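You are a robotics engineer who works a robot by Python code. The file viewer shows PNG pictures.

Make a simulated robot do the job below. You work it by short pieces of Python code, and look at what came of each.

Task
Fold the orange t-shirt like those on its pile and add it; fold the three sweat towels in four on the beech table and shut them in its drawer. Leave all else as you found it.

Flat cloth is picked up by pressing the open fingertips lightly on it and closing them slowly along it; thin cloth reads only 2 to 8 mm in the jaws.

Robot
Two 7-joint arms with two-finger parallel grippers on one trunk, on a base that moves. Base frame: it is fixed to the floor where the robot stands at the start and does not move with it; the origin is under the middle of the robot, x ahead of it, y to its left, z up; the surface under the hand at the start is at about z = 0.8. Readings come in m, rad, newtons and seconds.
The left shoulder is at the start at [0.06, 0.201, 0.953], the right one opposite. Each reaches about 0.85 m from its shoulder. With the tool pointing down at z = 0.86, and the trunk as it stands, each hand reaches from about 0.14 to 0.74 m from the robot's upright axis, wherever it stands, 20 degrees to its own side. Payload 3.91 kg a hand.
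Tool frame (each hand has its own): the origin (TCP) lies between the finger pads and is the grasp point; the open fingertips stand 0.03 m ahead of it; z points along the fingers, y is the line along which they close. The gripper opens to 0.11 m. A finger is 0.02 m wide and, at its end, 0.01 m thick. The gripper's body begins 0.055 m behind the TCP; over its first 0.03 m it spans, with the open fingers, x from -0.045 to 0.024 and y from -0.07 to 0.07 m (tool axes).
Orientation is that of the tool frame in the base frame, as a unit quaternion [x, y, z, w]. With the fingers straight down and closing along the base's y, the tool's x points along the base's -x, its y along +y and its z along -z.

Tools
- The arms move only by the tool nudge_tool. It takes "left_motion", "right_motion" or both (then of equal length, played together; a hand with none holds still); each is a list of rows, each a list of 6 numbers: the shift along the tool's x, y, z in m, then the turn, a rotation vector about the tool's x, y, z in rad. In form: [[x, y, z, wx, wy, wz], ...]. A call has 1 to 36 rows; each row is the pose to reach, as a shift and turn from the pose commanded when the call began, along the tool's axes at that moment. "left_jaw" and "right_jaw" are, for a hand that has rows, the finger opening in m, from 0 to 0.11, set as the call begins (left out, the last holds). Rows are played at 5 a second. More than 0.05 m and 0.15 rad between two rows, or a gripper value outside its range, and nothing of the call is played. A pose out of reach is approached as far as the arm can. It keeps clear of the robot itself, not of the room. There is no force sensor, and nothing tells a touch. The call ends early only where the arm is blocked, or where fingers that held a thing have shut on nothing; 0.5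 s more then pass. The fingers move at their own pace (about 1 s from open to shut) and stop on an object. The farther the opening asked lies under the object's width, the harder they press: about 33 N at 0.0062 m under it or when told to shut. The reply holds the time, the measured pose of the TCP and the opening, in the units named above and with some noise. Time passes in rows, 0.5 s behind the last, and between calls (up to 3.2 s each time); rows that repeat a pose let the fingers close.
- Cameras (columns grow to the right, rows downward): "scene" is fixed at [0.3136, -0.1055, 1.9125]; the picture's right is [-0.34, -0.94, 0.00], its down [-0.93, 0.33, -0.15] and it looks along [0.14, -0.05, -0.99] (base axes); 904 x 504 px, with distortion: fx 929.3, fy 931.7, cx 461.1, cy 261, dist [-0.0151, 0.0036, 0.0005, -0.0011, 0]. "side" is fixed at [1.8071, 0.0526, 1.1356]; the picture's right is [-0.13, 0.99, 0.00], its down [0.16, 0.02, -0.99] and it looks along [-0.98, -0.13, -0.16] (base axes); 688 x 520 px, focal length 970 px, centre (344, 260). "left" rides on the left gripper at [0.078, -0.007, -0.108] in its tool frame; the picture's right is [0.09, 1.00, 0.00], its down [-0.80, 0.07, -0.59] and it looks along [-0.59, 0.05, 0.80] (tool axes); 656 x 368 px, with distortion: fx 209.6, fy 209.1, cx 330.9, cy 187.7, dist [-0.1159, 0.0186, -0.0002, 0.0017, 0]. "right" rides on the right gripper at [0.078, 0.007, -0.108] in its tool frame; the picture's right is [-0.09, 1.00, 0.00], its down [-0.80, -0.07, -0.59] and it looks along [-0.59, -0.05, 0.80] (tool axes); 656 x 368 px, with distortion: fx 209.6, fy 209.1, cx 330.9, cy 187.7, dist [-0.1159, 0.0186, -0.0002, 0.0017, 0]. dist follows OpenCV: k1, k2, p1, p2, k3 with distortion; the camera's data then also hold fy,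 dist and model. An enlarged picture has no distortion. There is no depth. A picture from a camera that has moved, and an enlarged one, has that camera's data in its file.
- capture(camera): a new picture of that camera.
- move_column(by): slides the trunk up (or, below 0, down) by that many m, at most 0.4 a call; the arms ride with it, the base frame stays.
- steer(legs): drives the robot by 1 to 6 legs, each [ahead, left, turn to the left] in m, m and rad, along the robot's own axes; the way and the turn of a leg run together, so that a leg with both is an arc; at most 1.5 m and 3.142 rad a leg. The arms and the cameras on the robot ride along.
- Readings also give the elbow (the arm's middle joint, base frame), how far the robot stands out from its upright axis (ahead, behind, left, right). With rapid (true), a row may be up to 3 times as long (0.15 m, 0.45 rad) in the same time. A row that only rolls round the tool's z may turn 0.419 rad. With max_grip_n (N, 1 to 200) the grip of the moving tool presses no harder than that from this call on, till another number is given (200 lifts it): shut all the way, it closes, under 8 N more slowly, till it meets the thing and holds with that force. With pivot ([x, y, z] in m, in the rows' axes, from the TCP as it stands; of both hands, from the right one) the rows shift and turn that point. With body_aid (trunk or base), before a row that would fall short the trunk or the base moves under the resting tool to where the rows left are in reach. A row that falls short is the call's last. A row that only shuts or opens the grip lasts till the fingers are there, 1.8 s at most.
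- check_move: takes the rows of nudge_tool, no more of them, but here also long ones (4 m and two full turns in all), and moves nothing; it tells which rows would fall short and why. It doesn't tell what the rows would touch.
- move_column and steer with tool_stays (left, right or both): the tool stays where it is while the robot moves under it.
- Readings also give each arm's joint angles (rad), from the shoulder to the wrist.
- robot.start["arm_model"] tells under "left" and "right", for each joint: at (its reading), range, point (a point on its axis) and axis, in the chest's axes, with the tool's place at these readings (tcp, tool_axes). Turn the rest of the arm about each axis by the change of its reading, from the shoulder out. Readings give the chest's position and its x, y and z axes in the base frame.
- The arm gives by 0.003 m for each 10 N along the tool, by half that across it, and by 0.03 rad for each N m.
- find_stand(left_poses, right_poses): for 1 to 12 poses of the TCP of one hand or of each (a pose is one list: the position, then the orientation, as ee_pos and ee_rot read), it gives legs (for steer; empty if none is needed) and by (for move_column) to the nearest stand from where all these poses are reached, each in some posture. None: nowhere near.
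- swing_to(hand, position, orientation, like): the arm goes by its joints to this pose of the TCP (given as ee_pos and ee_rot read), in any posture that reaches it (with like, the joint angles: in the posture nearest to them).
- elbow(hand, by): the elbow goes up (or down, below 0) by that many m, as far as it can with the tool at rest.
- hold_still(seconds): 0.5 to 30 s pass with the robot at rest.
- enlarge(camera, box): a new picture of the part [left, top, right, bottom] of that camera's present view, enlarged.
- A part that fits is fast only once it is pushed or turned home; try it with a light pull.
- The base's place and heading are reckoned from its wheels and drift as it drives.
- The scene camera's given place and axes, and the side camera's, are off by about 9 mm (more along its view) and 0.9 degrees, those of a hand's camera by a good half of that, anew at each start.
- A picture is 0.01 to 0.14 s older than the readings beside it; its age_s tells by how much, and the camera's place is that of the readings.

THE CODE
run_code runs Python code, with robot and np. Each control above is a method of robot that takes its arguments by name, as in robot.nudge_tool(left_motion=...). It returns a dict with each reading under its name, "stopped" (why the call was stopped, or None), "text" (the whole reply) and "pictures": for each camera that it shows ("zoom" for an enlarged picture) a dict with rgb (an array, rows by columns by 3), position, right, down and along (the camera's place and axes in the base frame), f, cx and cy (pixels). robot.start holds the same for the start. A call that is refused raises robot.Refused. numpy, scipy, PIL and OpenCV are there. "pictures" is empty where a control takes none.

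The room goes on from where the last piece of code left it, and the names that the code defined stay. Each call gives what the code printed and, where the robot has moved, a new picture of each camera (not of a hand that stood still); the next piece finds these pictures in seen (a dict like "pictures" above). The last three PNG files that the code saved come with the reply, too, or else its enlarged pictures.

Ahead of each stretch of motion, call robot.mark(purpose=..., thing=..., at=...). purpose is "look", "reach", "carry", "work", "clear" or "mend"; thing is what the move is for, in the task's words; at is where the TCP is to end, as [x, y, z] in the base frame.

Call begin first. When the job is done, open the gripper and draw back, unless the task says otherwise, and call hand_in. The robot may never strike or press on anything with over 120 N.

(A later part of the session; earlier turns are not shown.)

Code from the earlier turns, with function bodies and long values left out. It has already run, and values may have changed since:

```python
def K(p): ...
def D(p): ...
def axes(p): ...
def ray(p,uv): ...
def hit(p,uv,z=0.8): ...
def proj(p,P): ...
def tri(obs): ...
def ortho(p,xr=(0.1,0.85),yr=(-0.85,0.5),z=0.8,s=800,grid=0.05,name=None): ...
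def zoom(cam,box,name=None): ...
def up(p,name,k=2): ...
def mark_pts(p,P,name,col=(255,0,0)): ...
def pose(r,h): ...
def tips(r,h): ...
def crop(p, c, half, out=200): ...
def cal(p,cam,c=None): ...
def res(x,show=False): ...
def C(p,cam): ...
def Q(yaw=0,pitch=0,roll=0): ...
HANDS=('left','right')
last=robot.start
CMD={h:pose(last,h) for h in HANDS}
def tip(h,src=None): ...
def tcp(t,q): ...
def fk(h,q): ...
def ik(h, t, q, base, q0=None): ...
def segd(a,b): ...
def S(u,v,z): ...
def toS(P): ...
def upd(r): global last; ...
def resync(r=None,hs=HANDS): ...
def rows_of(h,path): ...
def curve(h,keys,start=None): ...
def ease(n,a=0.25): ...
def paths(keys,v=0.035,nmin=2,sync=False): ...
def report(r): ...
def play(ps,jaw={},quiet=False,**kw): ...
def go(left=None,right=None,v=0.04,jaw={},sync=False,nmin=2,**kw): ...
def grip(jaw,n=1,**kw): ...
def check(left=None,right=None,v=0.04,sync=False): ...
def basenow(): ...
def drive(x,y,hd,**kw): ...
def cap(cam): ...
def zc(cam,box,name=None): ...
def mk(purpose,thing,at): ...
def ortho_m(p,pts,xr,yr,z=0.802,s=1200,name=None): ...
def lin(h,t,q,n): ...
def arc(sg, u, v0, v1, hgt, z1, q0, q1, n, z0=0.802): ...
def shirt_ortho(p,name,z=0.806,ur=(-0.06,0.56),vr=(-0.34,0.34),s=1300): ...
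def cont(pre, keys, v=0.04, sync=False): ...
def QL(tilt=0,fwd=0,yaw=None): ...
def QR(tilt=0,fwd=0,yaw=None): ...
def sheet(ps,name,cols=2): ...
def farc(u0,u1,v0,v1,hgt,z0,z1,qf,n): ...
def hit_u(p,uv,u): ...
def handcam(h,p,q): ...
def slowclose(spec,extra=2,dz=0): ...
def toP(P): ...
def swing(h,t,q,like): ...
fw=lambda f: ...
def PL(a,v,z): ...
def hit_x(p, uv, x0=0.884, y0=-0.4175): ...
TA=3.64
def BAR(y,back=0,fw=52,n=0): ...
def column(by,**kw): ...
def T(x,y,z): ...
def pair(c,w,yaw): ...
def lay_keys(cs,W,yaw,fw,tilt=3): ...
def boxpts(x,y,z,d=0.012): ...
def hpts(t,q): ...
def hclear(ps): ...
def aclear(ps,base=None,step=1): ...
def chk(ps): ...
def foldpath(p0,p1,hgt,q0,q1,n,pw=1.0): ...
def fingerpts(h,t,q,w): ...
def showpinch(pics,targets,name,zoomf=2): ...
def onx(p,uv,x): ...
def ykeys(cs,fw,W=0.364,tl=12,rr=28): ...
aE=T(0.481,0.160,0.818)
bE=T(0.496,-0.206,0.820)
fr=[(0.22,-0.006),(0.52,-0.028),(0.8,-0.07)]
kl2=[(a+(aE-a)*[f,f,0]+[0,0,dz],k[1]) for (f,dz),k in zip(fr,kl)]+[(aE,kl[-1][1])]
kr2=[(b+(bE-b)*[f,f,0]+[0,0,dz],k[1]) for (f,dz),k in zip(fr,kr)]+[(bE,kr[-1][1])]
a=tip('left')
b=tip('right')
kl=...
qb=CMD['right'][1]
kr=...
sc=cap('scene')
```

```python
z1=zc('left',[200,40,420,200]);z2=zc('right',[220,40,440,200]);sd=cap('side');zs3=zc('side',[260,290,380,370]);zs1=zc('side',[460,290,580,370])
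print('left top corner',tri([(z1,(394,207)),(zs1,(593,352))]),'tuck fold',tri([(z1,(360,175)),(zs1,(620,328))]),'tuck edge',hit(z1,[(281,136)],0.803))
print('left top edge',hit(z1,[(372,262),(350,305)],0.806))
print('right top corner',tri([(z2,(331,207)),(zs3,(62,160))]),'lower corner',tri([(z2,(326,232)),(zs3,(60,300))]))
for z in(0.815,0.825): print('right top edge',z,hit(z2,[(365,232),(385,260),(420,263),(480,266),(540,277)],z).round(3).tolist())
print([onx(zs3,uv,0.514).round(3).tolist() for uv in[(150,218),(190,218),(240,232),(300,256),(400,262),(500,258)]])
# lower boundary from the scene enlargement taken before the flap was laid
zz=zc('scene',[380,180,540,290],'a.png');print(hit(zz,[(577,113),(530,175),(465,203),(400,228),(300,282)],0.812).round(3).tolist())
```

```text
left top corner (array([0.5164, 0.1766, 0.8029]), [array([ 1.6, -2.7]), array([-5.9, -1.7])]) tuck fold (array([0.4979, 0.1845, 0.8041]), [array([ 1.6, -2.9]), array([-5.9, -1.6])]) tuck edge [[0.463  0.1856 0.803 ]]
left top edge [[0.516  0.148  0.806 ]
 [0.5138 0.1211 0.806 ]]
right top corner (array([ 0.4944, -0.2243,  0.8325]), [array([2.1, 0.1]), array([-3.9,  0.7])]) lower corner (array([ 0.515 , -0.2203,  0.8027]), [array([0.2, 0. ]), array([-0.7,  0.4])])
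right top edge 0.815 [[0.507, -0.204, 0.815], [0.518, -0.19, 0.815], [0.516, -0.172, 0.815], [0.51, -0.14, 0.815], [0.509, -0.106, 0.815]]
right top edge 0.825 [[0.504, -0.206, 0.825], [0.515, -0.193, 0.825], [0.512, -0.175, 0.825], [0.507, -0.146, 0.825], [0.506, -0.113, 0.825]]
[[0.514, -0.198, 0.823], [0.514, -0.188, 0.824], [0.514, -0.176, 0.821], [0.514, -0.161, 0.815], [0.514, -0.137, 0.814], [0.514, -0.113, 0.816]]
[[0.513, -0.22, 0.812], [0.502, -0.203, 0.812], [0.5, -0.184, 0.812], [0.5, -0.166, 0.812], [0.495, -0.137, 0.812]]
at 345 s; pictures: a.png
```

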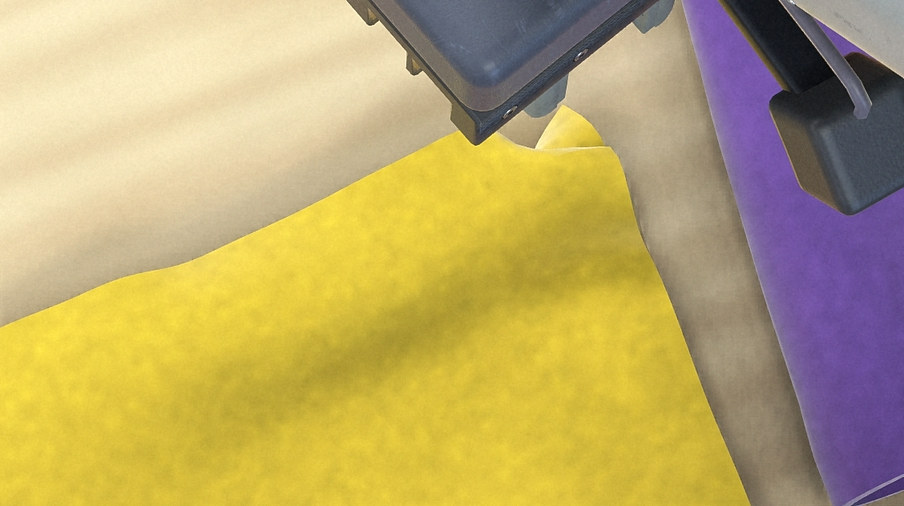

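```python
qL=QL(2,-14,0);qR=QR(0,-33,2)
pL=T(0.505,0.152,0.8052);pR=T(0.4965,-0.188,0.8185)
axR=qR.apply([0,0,1])
kl=[(pL+[0.006,0.004,0.035],qL),(pL,qL)]
kr=[(T(0.528,-0.2,0.875),Q(60,-10,12)),(pR-axR*0.04,qR),(pR,qR)]
A=paths({'left':kl,'right':kr},0.018,2,False);chk(A)
mk('mend','sweat towels',pL)
play(A,{'left':0.034,'right':0.036})
z1=zc('left',[240,90,420,220],'a.png');z2=zc('right',[240,90,420,220],'b.png');zs3=zc('side',[250,280,370,360],'c.png')
```

```text
26 rows every row is in reach
  left tip [0.5053 0.153  0.8069] err mm [0.2 1.  1.7] rot err 0.003 jaw 0.0334 q [0.052, 1.211, 0.421, 1.285, -0.74, 1.15, -0.948]
  right tip [ 0.4957 -0.1865  0.8187] err mm [-0.8  1.6  0.2] rot err 0.005 jaw 0.0359 q [0.539, 1.297, 0.801, 1.096, -1.031, 1.723, -1.154]
  t 350.4 base [0.0022, 0.0551, 0.051] chest z 1.1025 stopped None
at 350 s; pictures: scene, right, left, side, a.png, b.png, c.png
```

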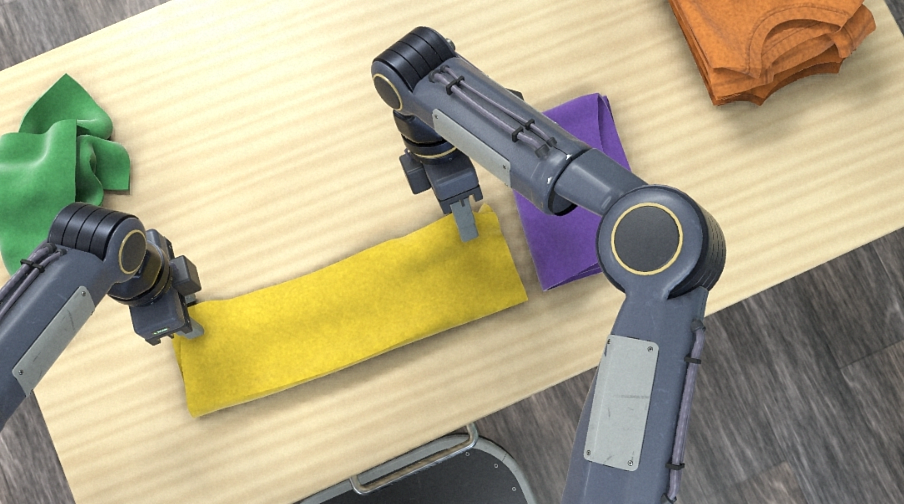

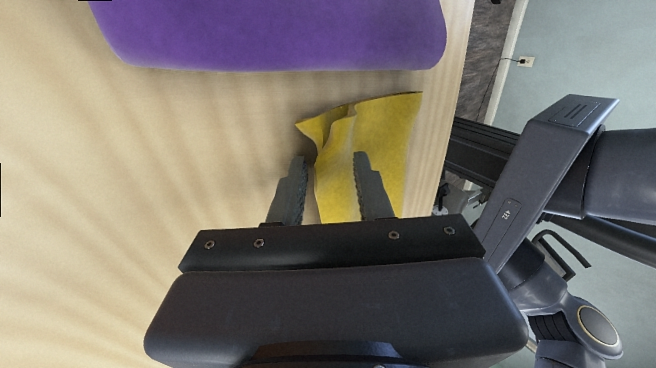

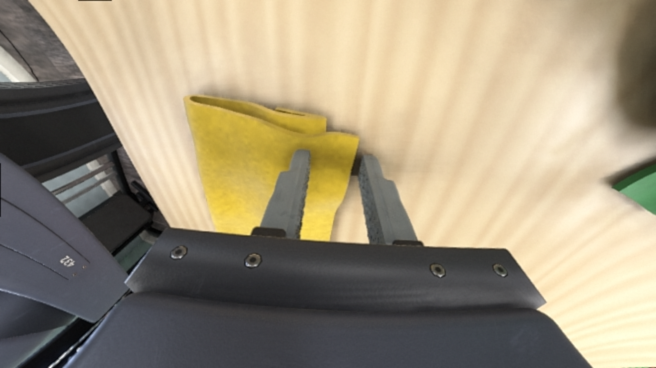

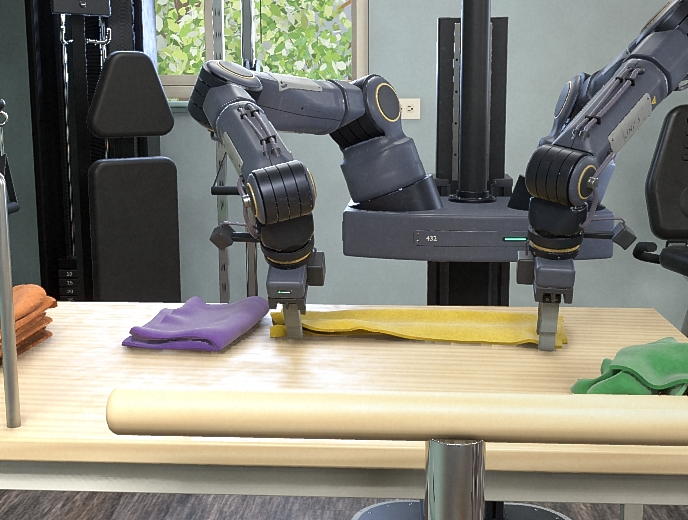

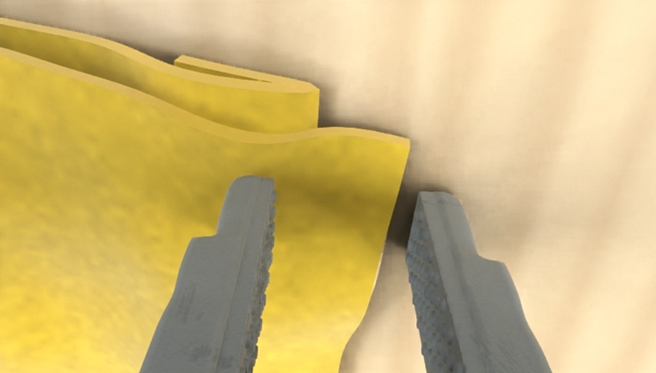

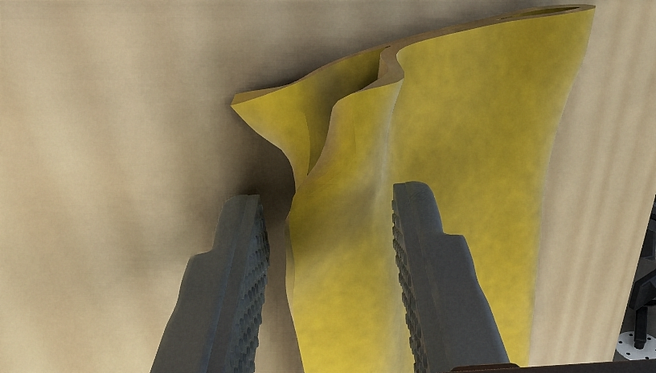

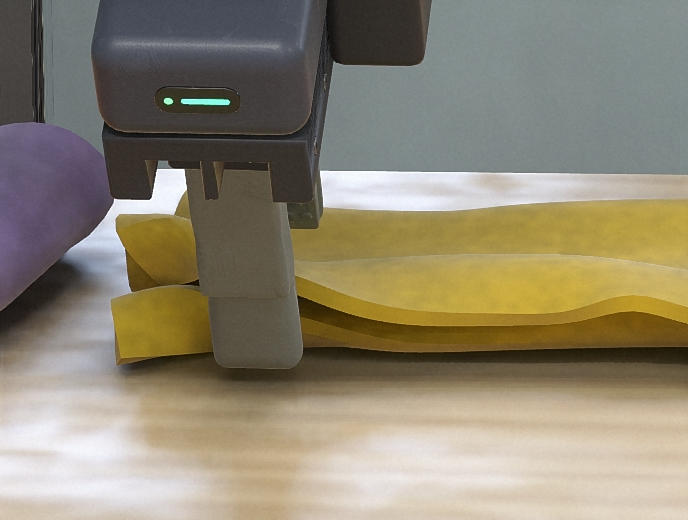

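```python
slowclose({'left':(T(-0.009,0,0.0045),0.031),'right':(T(0.004,0,0.003),0.033)})
z1=zc('left',[240,90,420,220],'a.png');z2=zc('right',[240,90,420,220],'b.png');zs3=zc('side',[250,280,370,360],'c.png')
```

```text
left tip [0.4964 0.1528 0.8103] err mm [0.3 1.  0.6] rot err 0.006 jaw 0.0035 q [0.056, 1.187, 0.421, 1.33, -0.737, 1.134, -0.934]
  right tip [ 0.5003 -0.1863  0.8215] err mm [-0.1  1.7 -0.1] rot err 0.004 jaw 0.0051 q [0.527, 1.3, 0.798, 1.066, -1.025, 1.738, -1.171]
  t 355.2 base [0.0022, 0.0551, 0.051] chest z 1.1024 stopped None
at 355 s; pictures: scene, right, left, side, a.png, b.png, c.png
```

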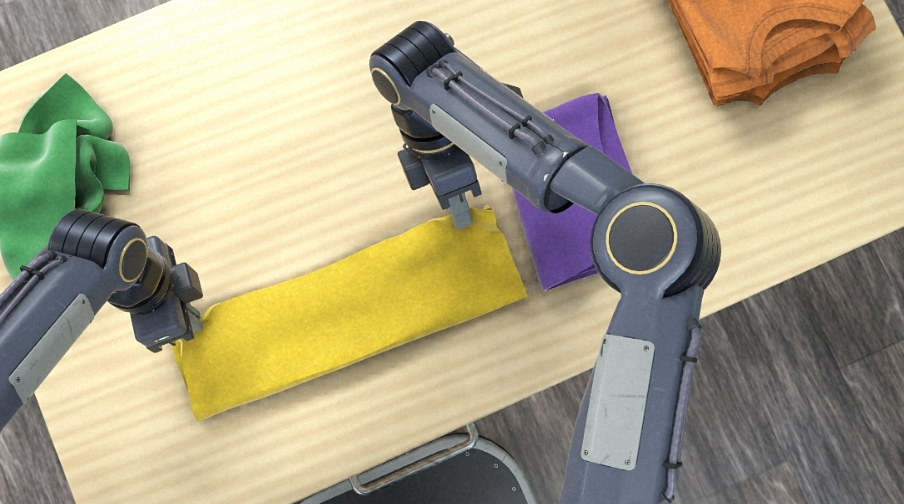

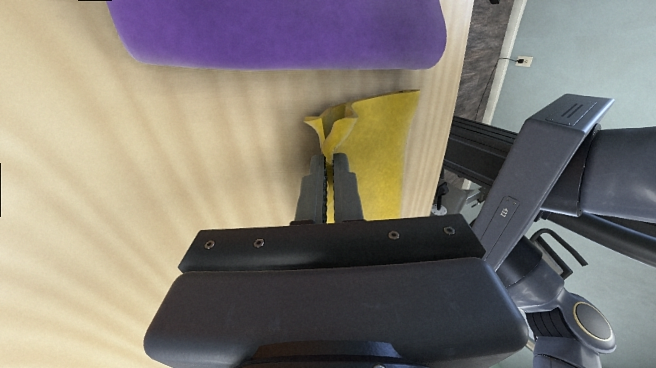

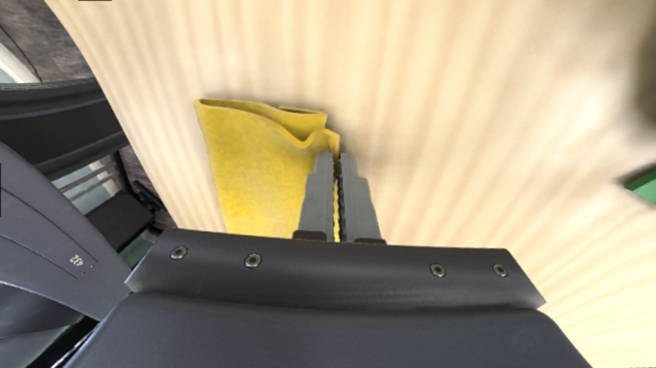

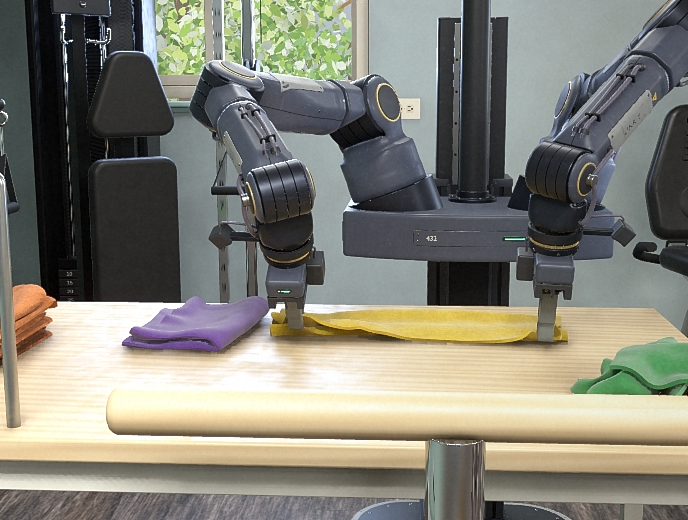

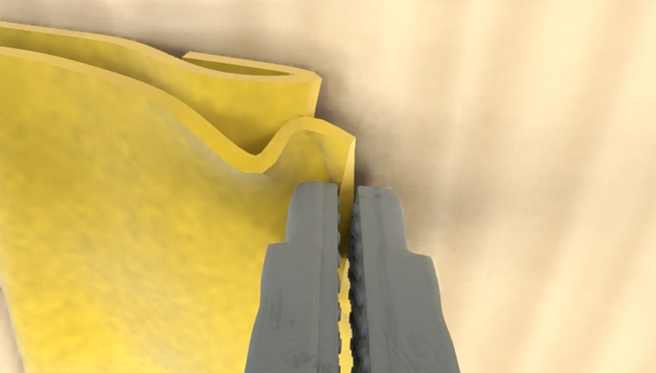

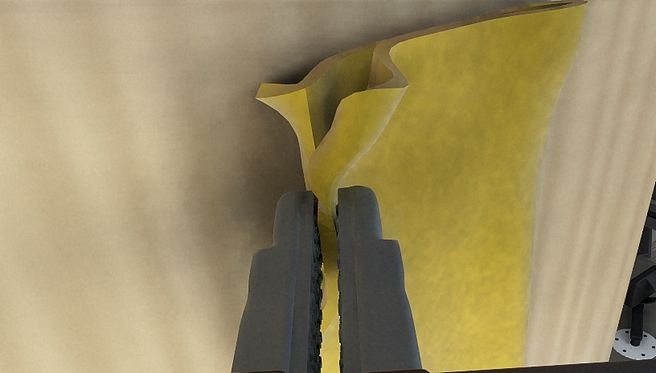

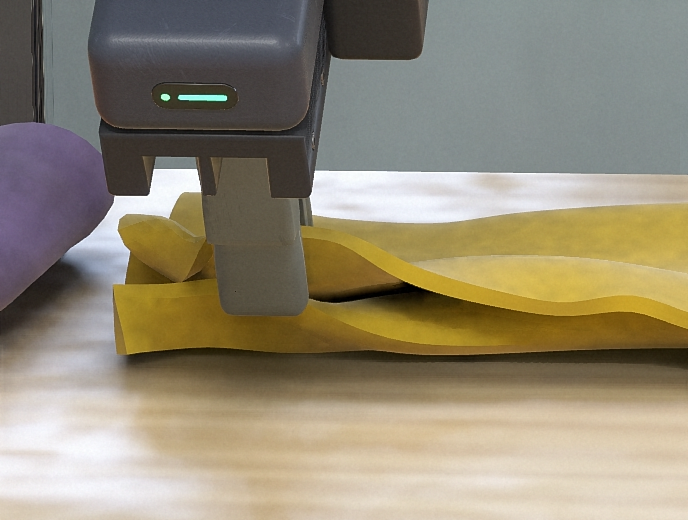

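```python
a=tip('left');b=tip('right');W=np.linalg.norm((a-b)[:2]);print(W)
mk('mend','sweat towels',T(0.575,0.152,1.09))
r=play({h:[(tip(h)+[0,0,0.001],CMD[h][1])] for h in HANDS},{'left':0,'right':0},max_grip_n=30)
go(left=[(T(0.492,0.152,0.875),QL(4,-10,1))],right=[(T(0.499,-0.188,0.877),QR(3,-22,2))],v=0.02,sync=True)
z1=zc('left',[240,60,420,220],'a.png');z2=zc('right',[240,60,420,220],'b.png');zs3=zc('side',[250,240,590,370],'c.png')
```

```text
0.3400297781077416
  left tip [0.4963 0.1529 0.8111] err mm [0.3 1.  0.4] rot err 0.005 jaw 0.0029 q [0.056, 1.185, 0.421, 1.33, -0.735, 1.136, -0.934]
  right tip [ 0.5004 -0.1863  0.8226] err mm [-0.2  1.7  0.1] rot err 0.006 jaw 0.004 q [0.531, 1.295, 0.799, 1.079, -1.026, 1.731, -1.166]
  t 356.0 base [0.0022, 0.0551, 0.051] chest z 1.1024 stopped None
  left tip [0.4925 0.1531 0.875 ] err mm [0.5 1.2 0. ] rot err 0.005 jaw 0.0026 q [0.073, 1.016, 0.487, 1.45, -0.714, 1.131, -0.894]
  right tip [ 0.4986 -0.1865  0.8771] err mm [-0.3  1.5  0. ] rot err 0.004 jaw 0.0037 q [0.63, 1.096, 0.897, 1.319, -0.991, 1.595, -1.108]
  t 357.5 base [0.0022, 0.0551, 0.051] chest z 1.1021 stopped None
at 357 s; pictures: scene, right, left, side, a.png, b.png, c.png
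```

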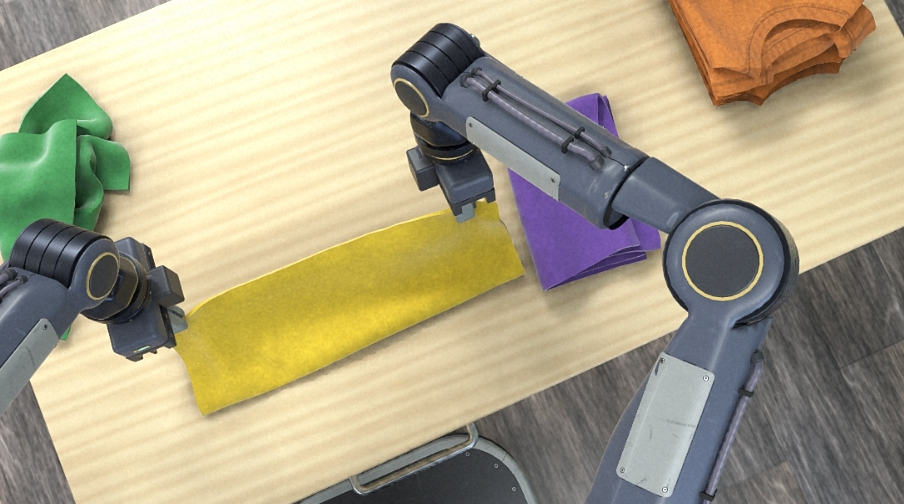

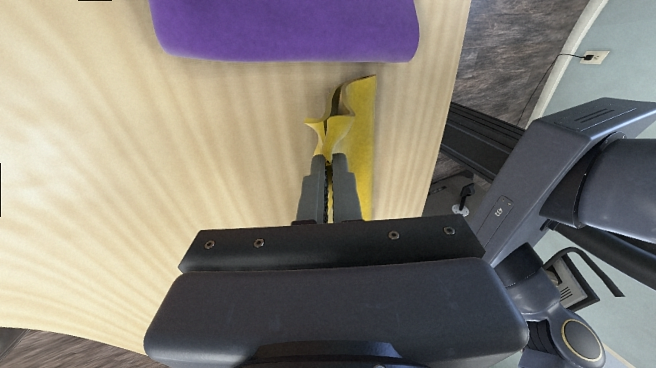

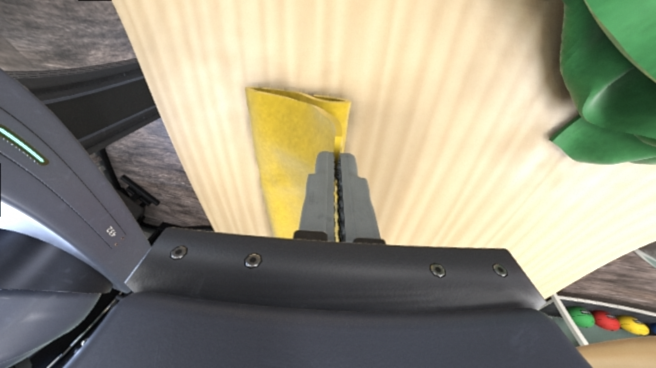

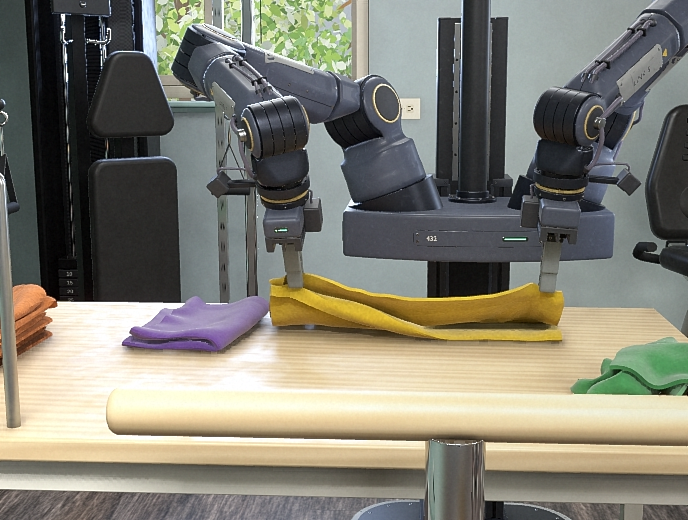

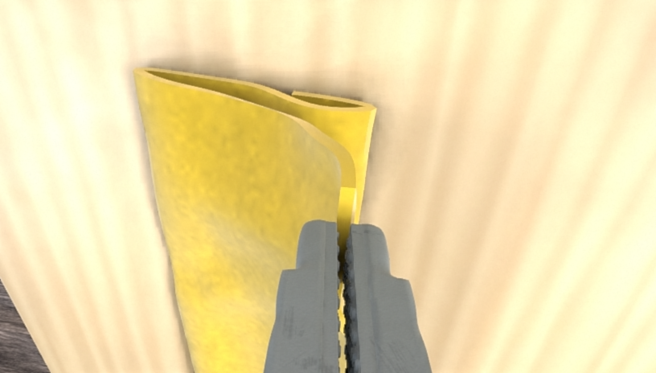

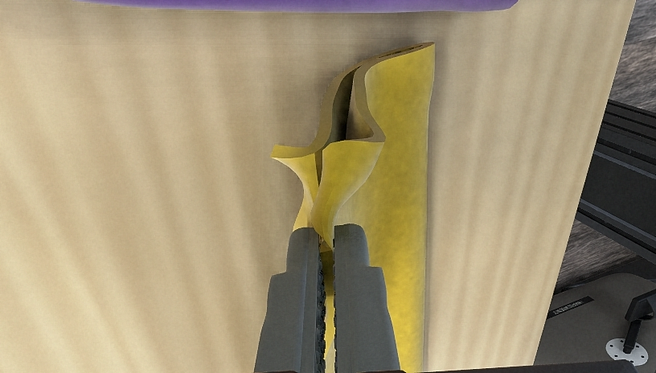

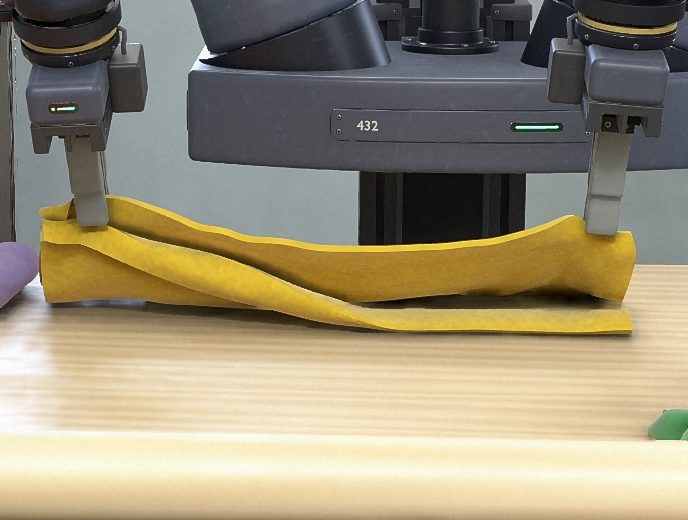

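```python
mk('mend','sweat towels',T(0.502,-0.188,0.826))
go(right=[(T(0.502,-0.188,0.826),QR(0,-33,2))],v=0.02)
grip({'right':0.026},max_grip_n=30)
z2=zc('right',[260,90,400,220],'b.png');zs3=zc('side',[250,280,370,360],'c.png')
```

```text
left tip [0.4923 0.153  0.875 ] err mm [0.3 1.1 0. ] rot err 0.005 jaw 0.0026 q [0.073, 1.012, 0.487, 1.452, -0.712, 1.133, -0.892]
  right tip [ 0.5014 -0.1867  0.8266] err mm [-0.6  1.2  0.6] rot err 0.003 jaw 0.0037 q [0.525, 1.285, 0.796, 1.072, -1.012, 1.74, -1.169]
  t 358.7 base [0.0022, 0.0551, 0.051] chest z 1.101 stopped None
  left tip [0.4924 0.1531 0.8749] err mm [ 0.4  1.2 -0.1] rot err 0.005 jaw 0.0026 q [0.073, 1.012, 0.487, 1.452, -0.712, 1.133, -0.892]
  right tip [ 0.5015 -0.1869  0.8256] err mm [-0.5  1.  -0.4] rot err 0.003 jaw 0.0257 q [0.525, 1.286, 0.794, 1.07, -1.012, 1.738, -1.169]
  t 359.4 base [0.0022, 0.0551, 0.051] chest z 1.101 stopped None
at 360 s; pictures: scene, right, side, b.png, c.png
```

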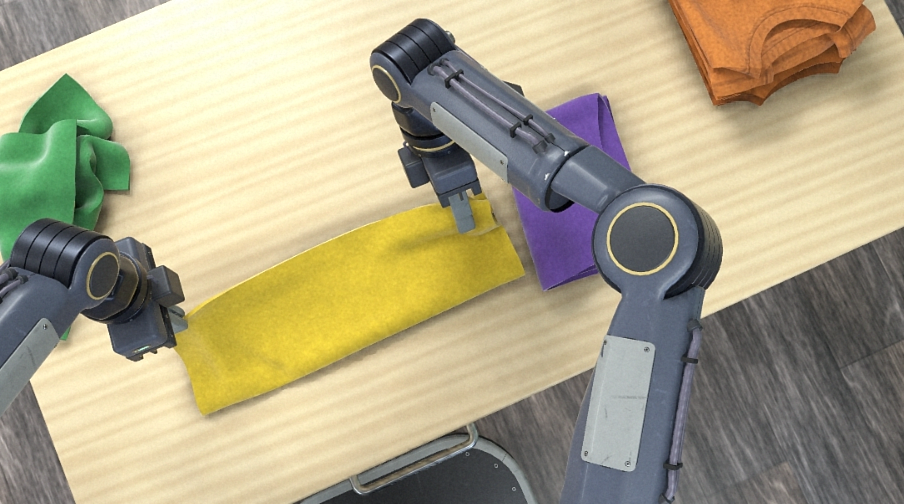

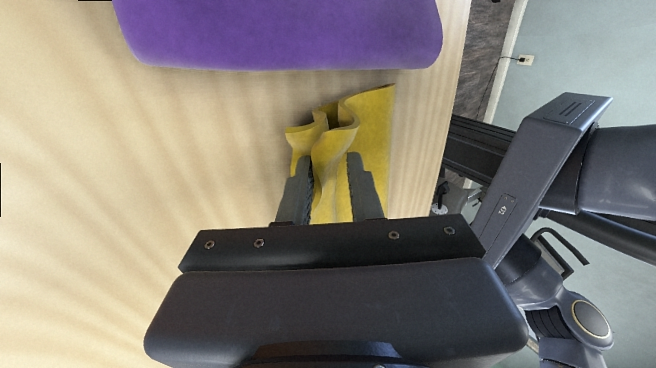

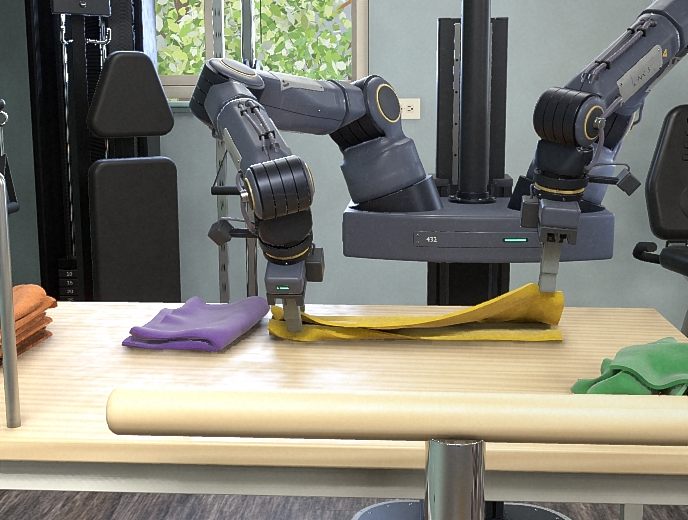

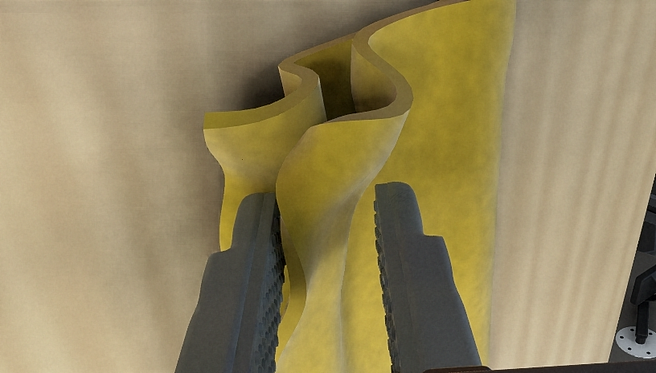

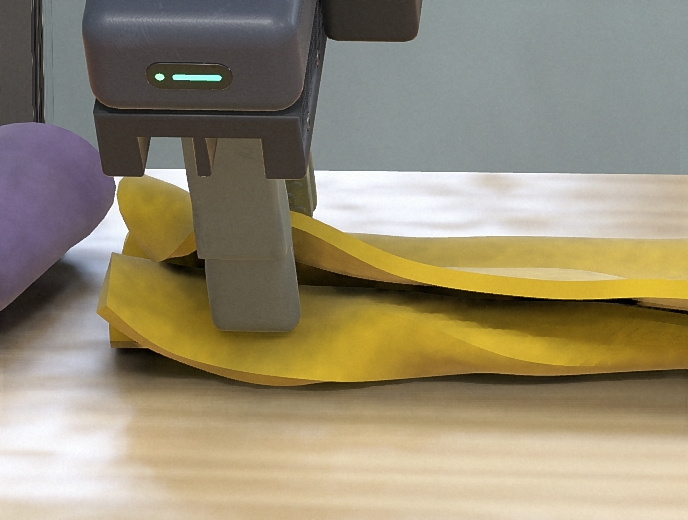

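```python
mk('mend','sweat towels',T(0.505,-0.188,0.877))
slowclose({'right':(T(0.008,0,0.003),0.022)},dz=0.001)
print(last['right_grip_width'])
go(right=[(T(0.503,-0.188,0.877),QR(3,-22,2))],v=0.015,jaw={'right':0},max_grip_n=30)
z2=zc('right',[240,60,420,220],'b.png');zs3=zc('side',[250,240,590,370],'c.png')
```

```text
left tip [0.4923 0.1531 0.875 ] err mm [0.3 1.2 0. ] rot err 0.005 jaw 0.0026 q [0.073, 1.012, 0.487, 1.452, -0.712, 1.133, -0.892]
  right tip [ 0.5093 -0.1869  0.8298] err mm [-0.7  1.  -0.2] rot err 0.004 jaw 0.0033 q [0.506, 1.293, 0.791, 1.023, -1.009, 1.759, -1.19]
  t 361.8 base [0.0022, 0.0551, 0.051] chest z 1.101 stopped None
0.0033
  left tip [0.4924 0.1531 0.8749] err mm [ 0.4  1.2 -0.1] rot err 0.005 jaw 0.0026 q [0.073, 1.014, 0.487, 1.452, -0.712, 1.133, -0.894]
  right tip [ 0.503  -0.1861  0.877 ] err mm [0.  1.9 0. ] rot err 0.003 jaw 0.0033 q [0.621, 1.105, 0.901, 1.299, -0.997, 1.606, -1.112]
  t 363.1 base [0.0022, 0.0552, 0.051] chest z 1.1013 stopped None
at 363 s; pictures: scene, right, side, b.png, c.png
```

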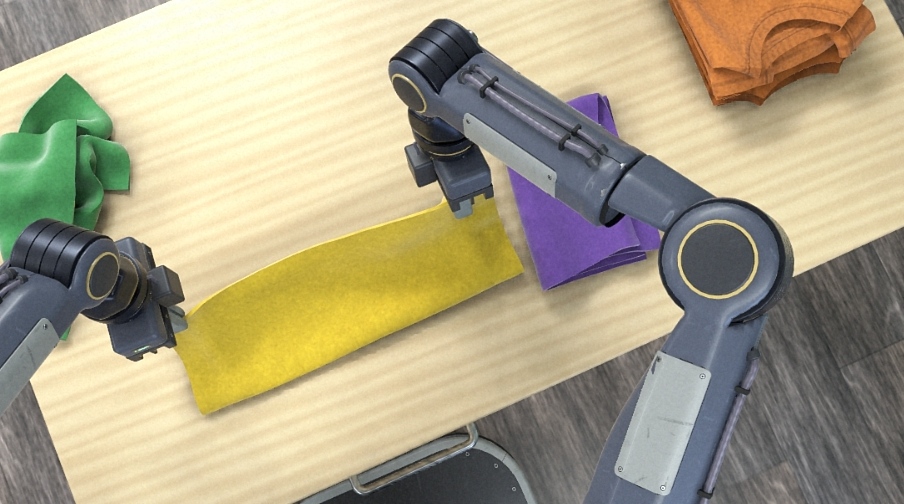

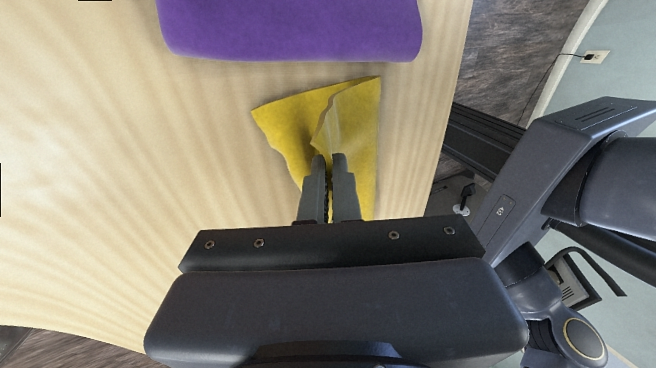

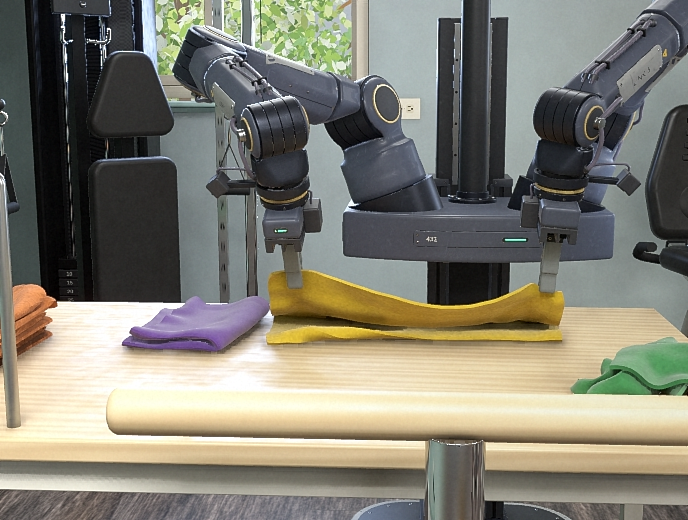

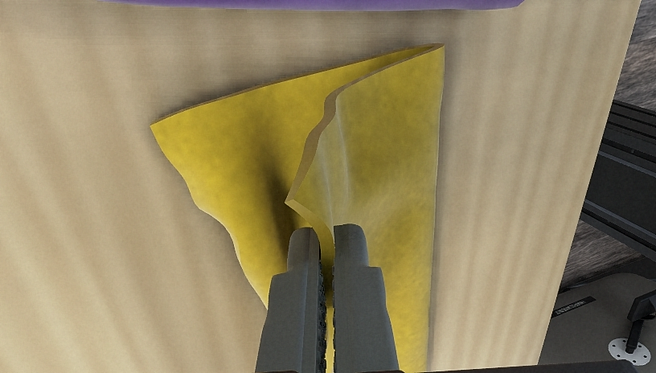

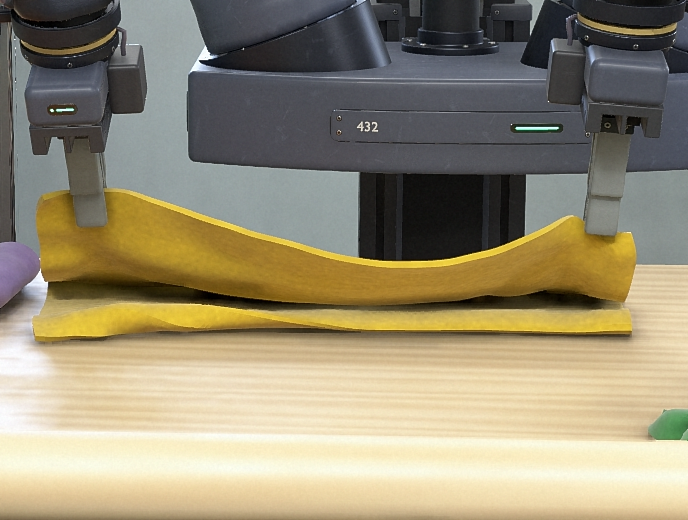

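```python
W=0.348
cs=[T(0.492,-0.018,0.97),T(0.51,-0.018,1.07),T(0.555,-0.016,1.092)]
kl,kr=lay_keys(cs,W,TA,[-6,0,4],tilt=4)
mk('mend','sweat towels',kl[-1][0])
go(left=kl,right=kr,v=0.028,sync=True)
sd=cap('side');sc=cap('scene');z1=zc('left',[260,30,420,200],'a.png');z2=zc('right',[250,30,410,200],'b.png');zs3=zc('side',[240,100,600,350],'c.png')
```

```text
left tip [0.5442 0.1598 1.0926] err mm [0.3 2.2 0.6] rot err 0.004 jaw 0.0026 q [-0.047, 0.705, 0.572, 1.236, -0.648, 1.412, -0.911]
  right tip [ 0.5659 -0.1882  1.0923] err mm [-0.2  1.6  0.3] rot err 0.004 jaw 0.0031 q [0.623, 0.737, 1.147, 1.244, -0.948, 1.595, -1.173]
  t 366.3 base [0.0022, 0.0551, 0.051] chest z 1.1016 stopped None
at 367 s; pictures: scene, right, left, side, a.png, b.png, c.png
```

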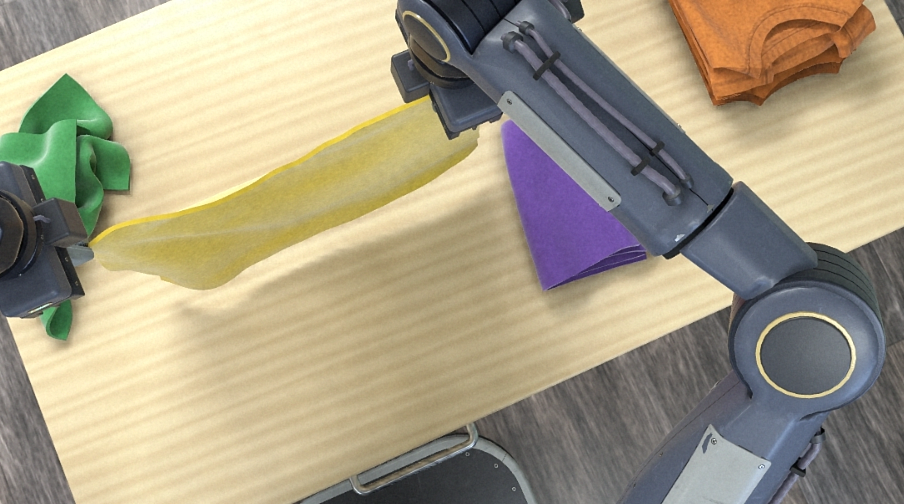

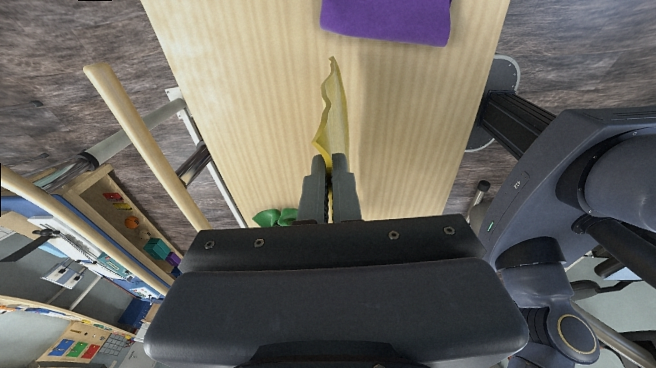

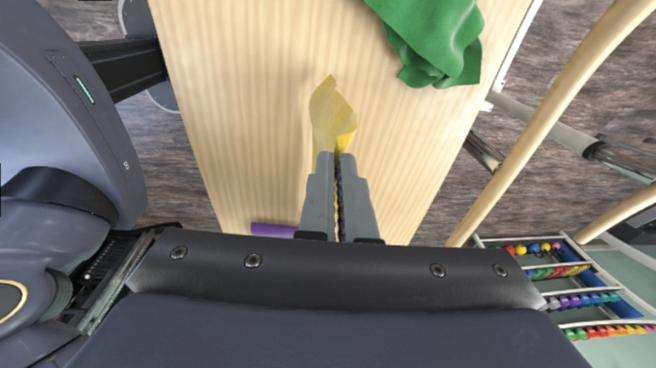

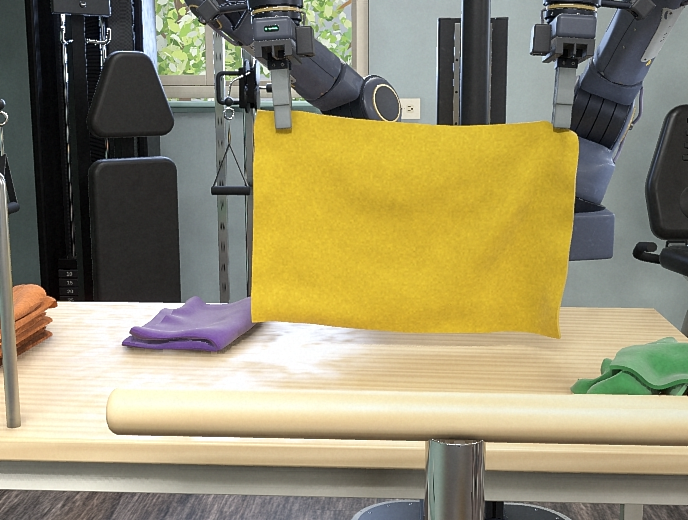

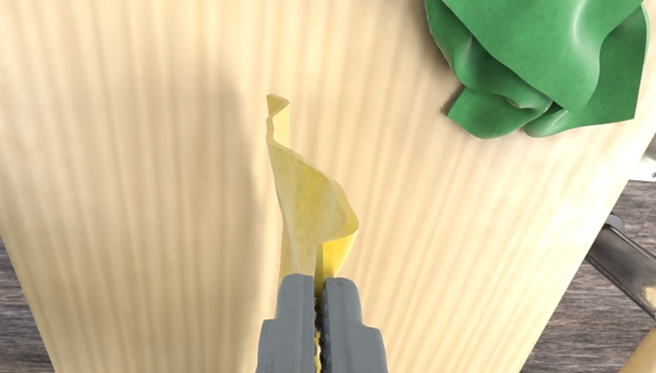

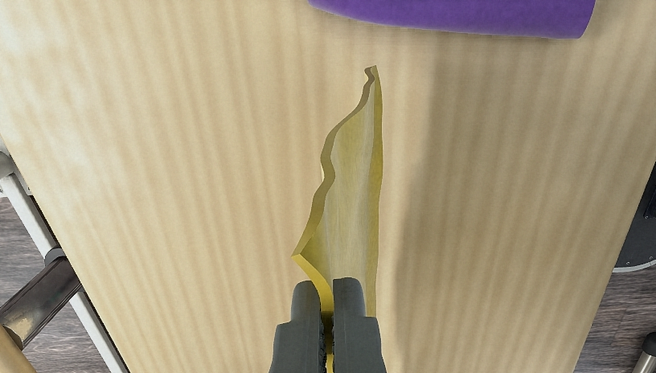

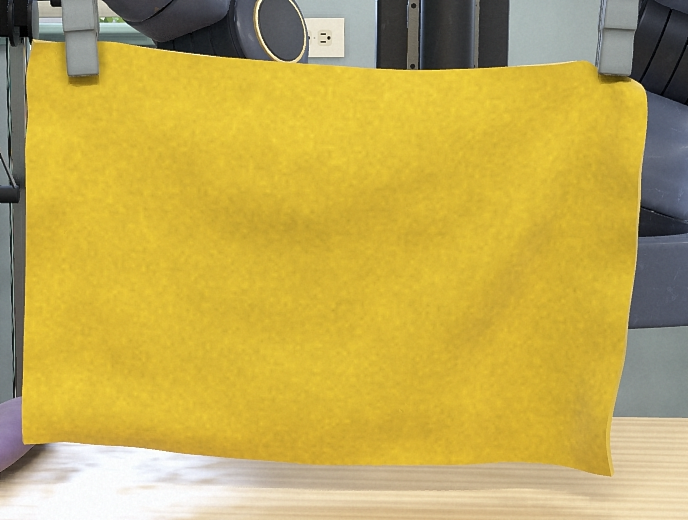

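```python
print('right bottom',tri([(sd,(252,322)),(z2,(376,67))]))
print('left bottom',tri([(sd,(560,338)),(z1,(268,95))]))
print('bulge',tri([(sd,(530,333)),(sc,(200,289))]))
for uv in[(330,328),(420,333),(480,333)]: print([onx(sd,uv,x).round(3).tolist() for x in(0.52,0.54)])
print(hit(sc,[(400,196),(330,228),(270,252)],0.825))
print(onx(sd,(256,110),0.575),onx(sd,(579,136),0.545))
```

```text
right bottom (array([ 0.5448, -0.2359,  0.8311]), [array([ 2.2, -0.3]), array([-0.9, -4.5])])
left bottom (array([0.5241, 0.1726, 0.8152]), [array([0.1, 0.1]), array([-0.1,  0.3])])
bulge (array([0.5309, 0.1328, 0.8226]), [array([0.1, 0. ]), array([0.1, 0. ])])
[[0.52, -0.136, 0.819], [0.54, -0.133, 0.824]]
[[0.52, -0.013, 0.816], [0.54, -0.012, 0.821]]
[[0.52, 0.067, 0.818], [0.54, 0.067, 0.823]]
[[ 0.5554 -0.1247  0.825 ]
 [ 0.5472 -0.034   0.825 ]
 [ 0.5441  0.0417  0.825 ]]
[ 0.575  -0.2215  1.1149] [0.545  0.1848 1.0818]
at 367 s; pictures: none, as the robot has not moved
```

```python
def dkeys(cs,W,fw,dz=0.005,tilt=4):
    kl,kr=lay_keys(cs,W,TA,fw,tilt)
    return [(p+[0,0,dz],q) for p,q in kl],[(p-[0,0,dz],q) for p,q in kr]
cs=[T(0.54,-0.015,1.077),T(0.50,-0.016,1.063),T(0.455,-0.018,1.045)]
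kl,kr=dkeys(cs,0.35,[5,6,6])
mk('work','sweat towels',kl[-1][0])
go(left=kl,right=kr,v=0.018,sync=True)
sd=cap('side');sc=cap('scene');z1=zc('left',[280,30,440,200],'a.png');z2=zc('right',[230,30,390,200],'b.png');zs3=zc('side',[240,240,600,380],'c.png')
```

```text
left tip [0.4437 0.1581 1.0498] err mm [-0.1  1.6 -0.2] rot err 0.005 jaw 0.0026 q [0.049, 0.482, 0.625, 1.754, -0.634, 1.129, -0.731]
  right tip [ 0.4653 -0.1913  1.0402] err mm [-0.7  1.3  0.2] rot err 0.004 jaw 0.0031 q [1.016, 0.559, 1.316, 1.777, -0.874, 1.299, -1.059]
  t 369.1 base [0.0022, 0.0551, 0.051] chest z 1.1021 stopped None
at 370 s; pictures: scene, right, left, side, a.png, b.png, c.png
```

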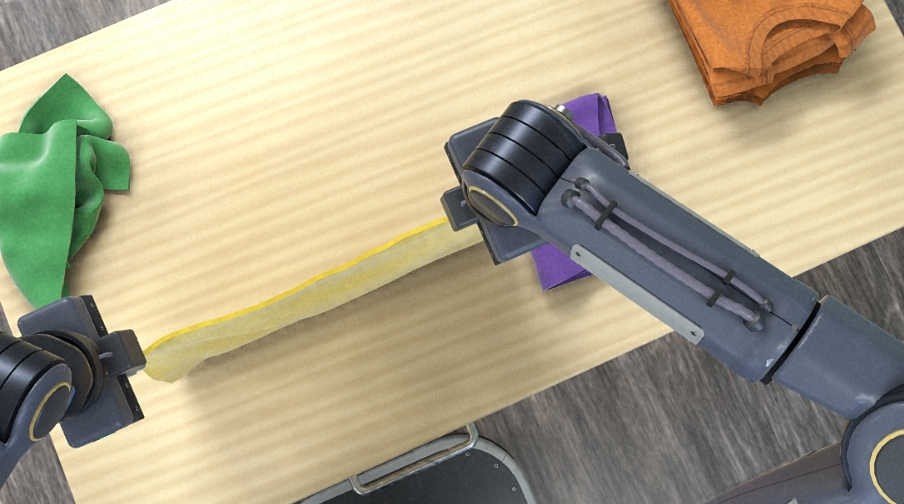

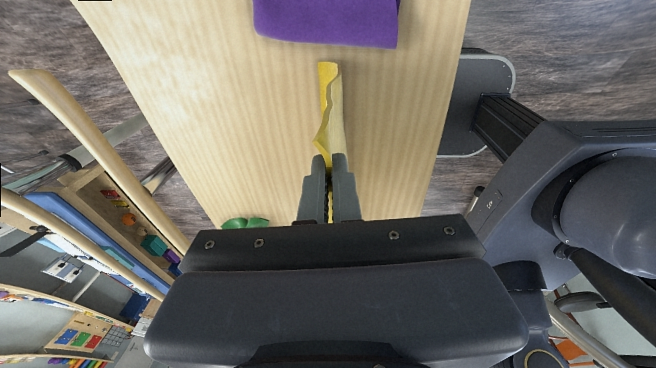

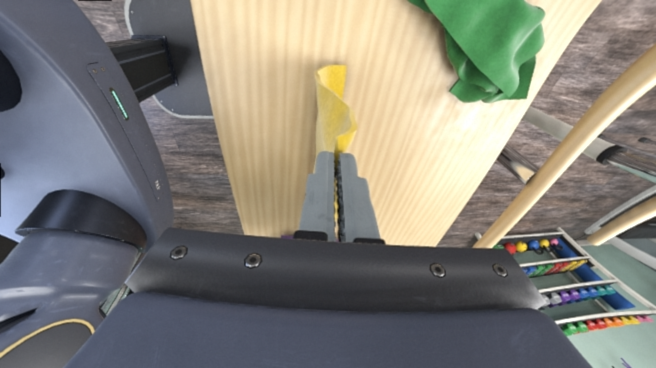

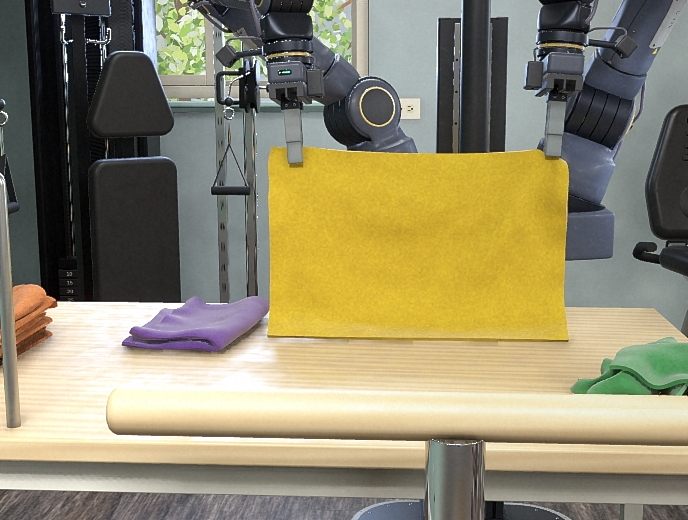

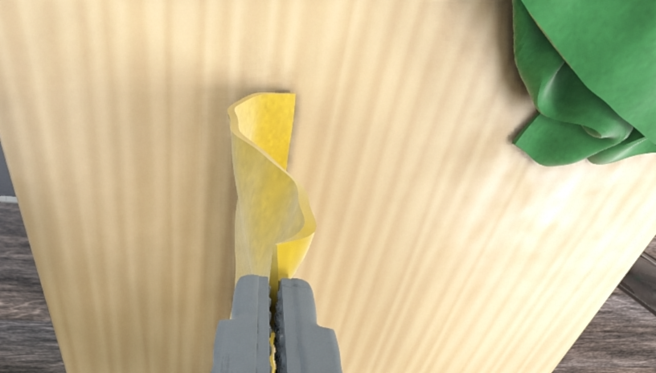

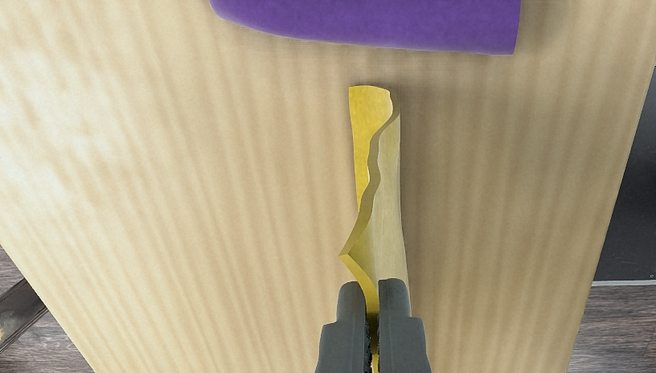

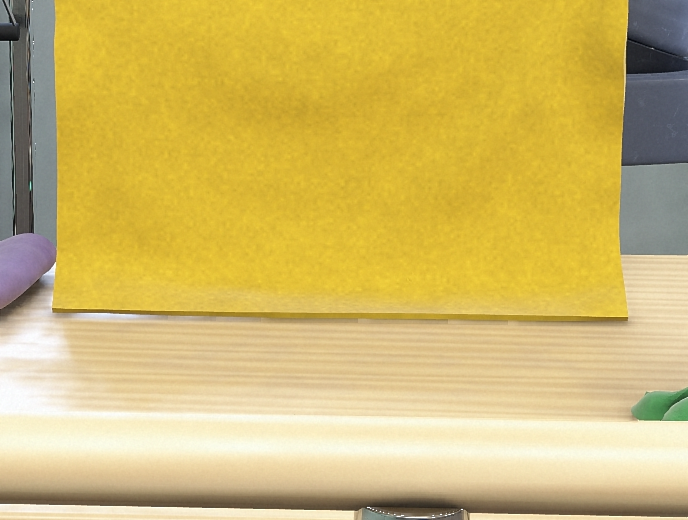

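```python
print(hit(z1,[(295,93)],0.804),hit(z2,[(349,86)],0.804))
cs=[T(0.41,-0.021,1.0),T(0.362,-0.024,0.95)]
kl,kr=dkeys(cs,0.35,[4,0])
mk('work','sweat towels',kl[-1][0])
go(left=kl,right=kr,v=0.024,sync=True)
sd=cap('side');sc=cap('scene');z1=zc('left',[300,30,500,200],'a.png');z2=zc('right',[170,30,370,200],'b.png');zs3=zc('side',[240,240,600,380],'c.png')
```

```text
[[0.4854 0.1866 0.804 ]] [[ 0.5071 -0.2276  0.804 ]]
  left tip [0.3503 0.1524 0.9549] err mm [-0.7  1.9 -0.1] rot err 0.006 jaw 0.0026 q [0.047, 0.504, 0.567, 2.112, -0.696, 0.86, -0.552]
  right tip [ 0.3719 -0.1973  0.9453] err mm [-1.3  1.3  0.3] rot err 0.008 jaw 0.0031 q [1.199, 0.557, 1.265, 2.133, -0.96, 1.08, -0.969]
  t 371.5 base [0.0022, 0.0551, 0.051] chest z 1.1019 stopped None
at 372 s; pictures: scene, right, left, side, a.png, b.png, c.png
```

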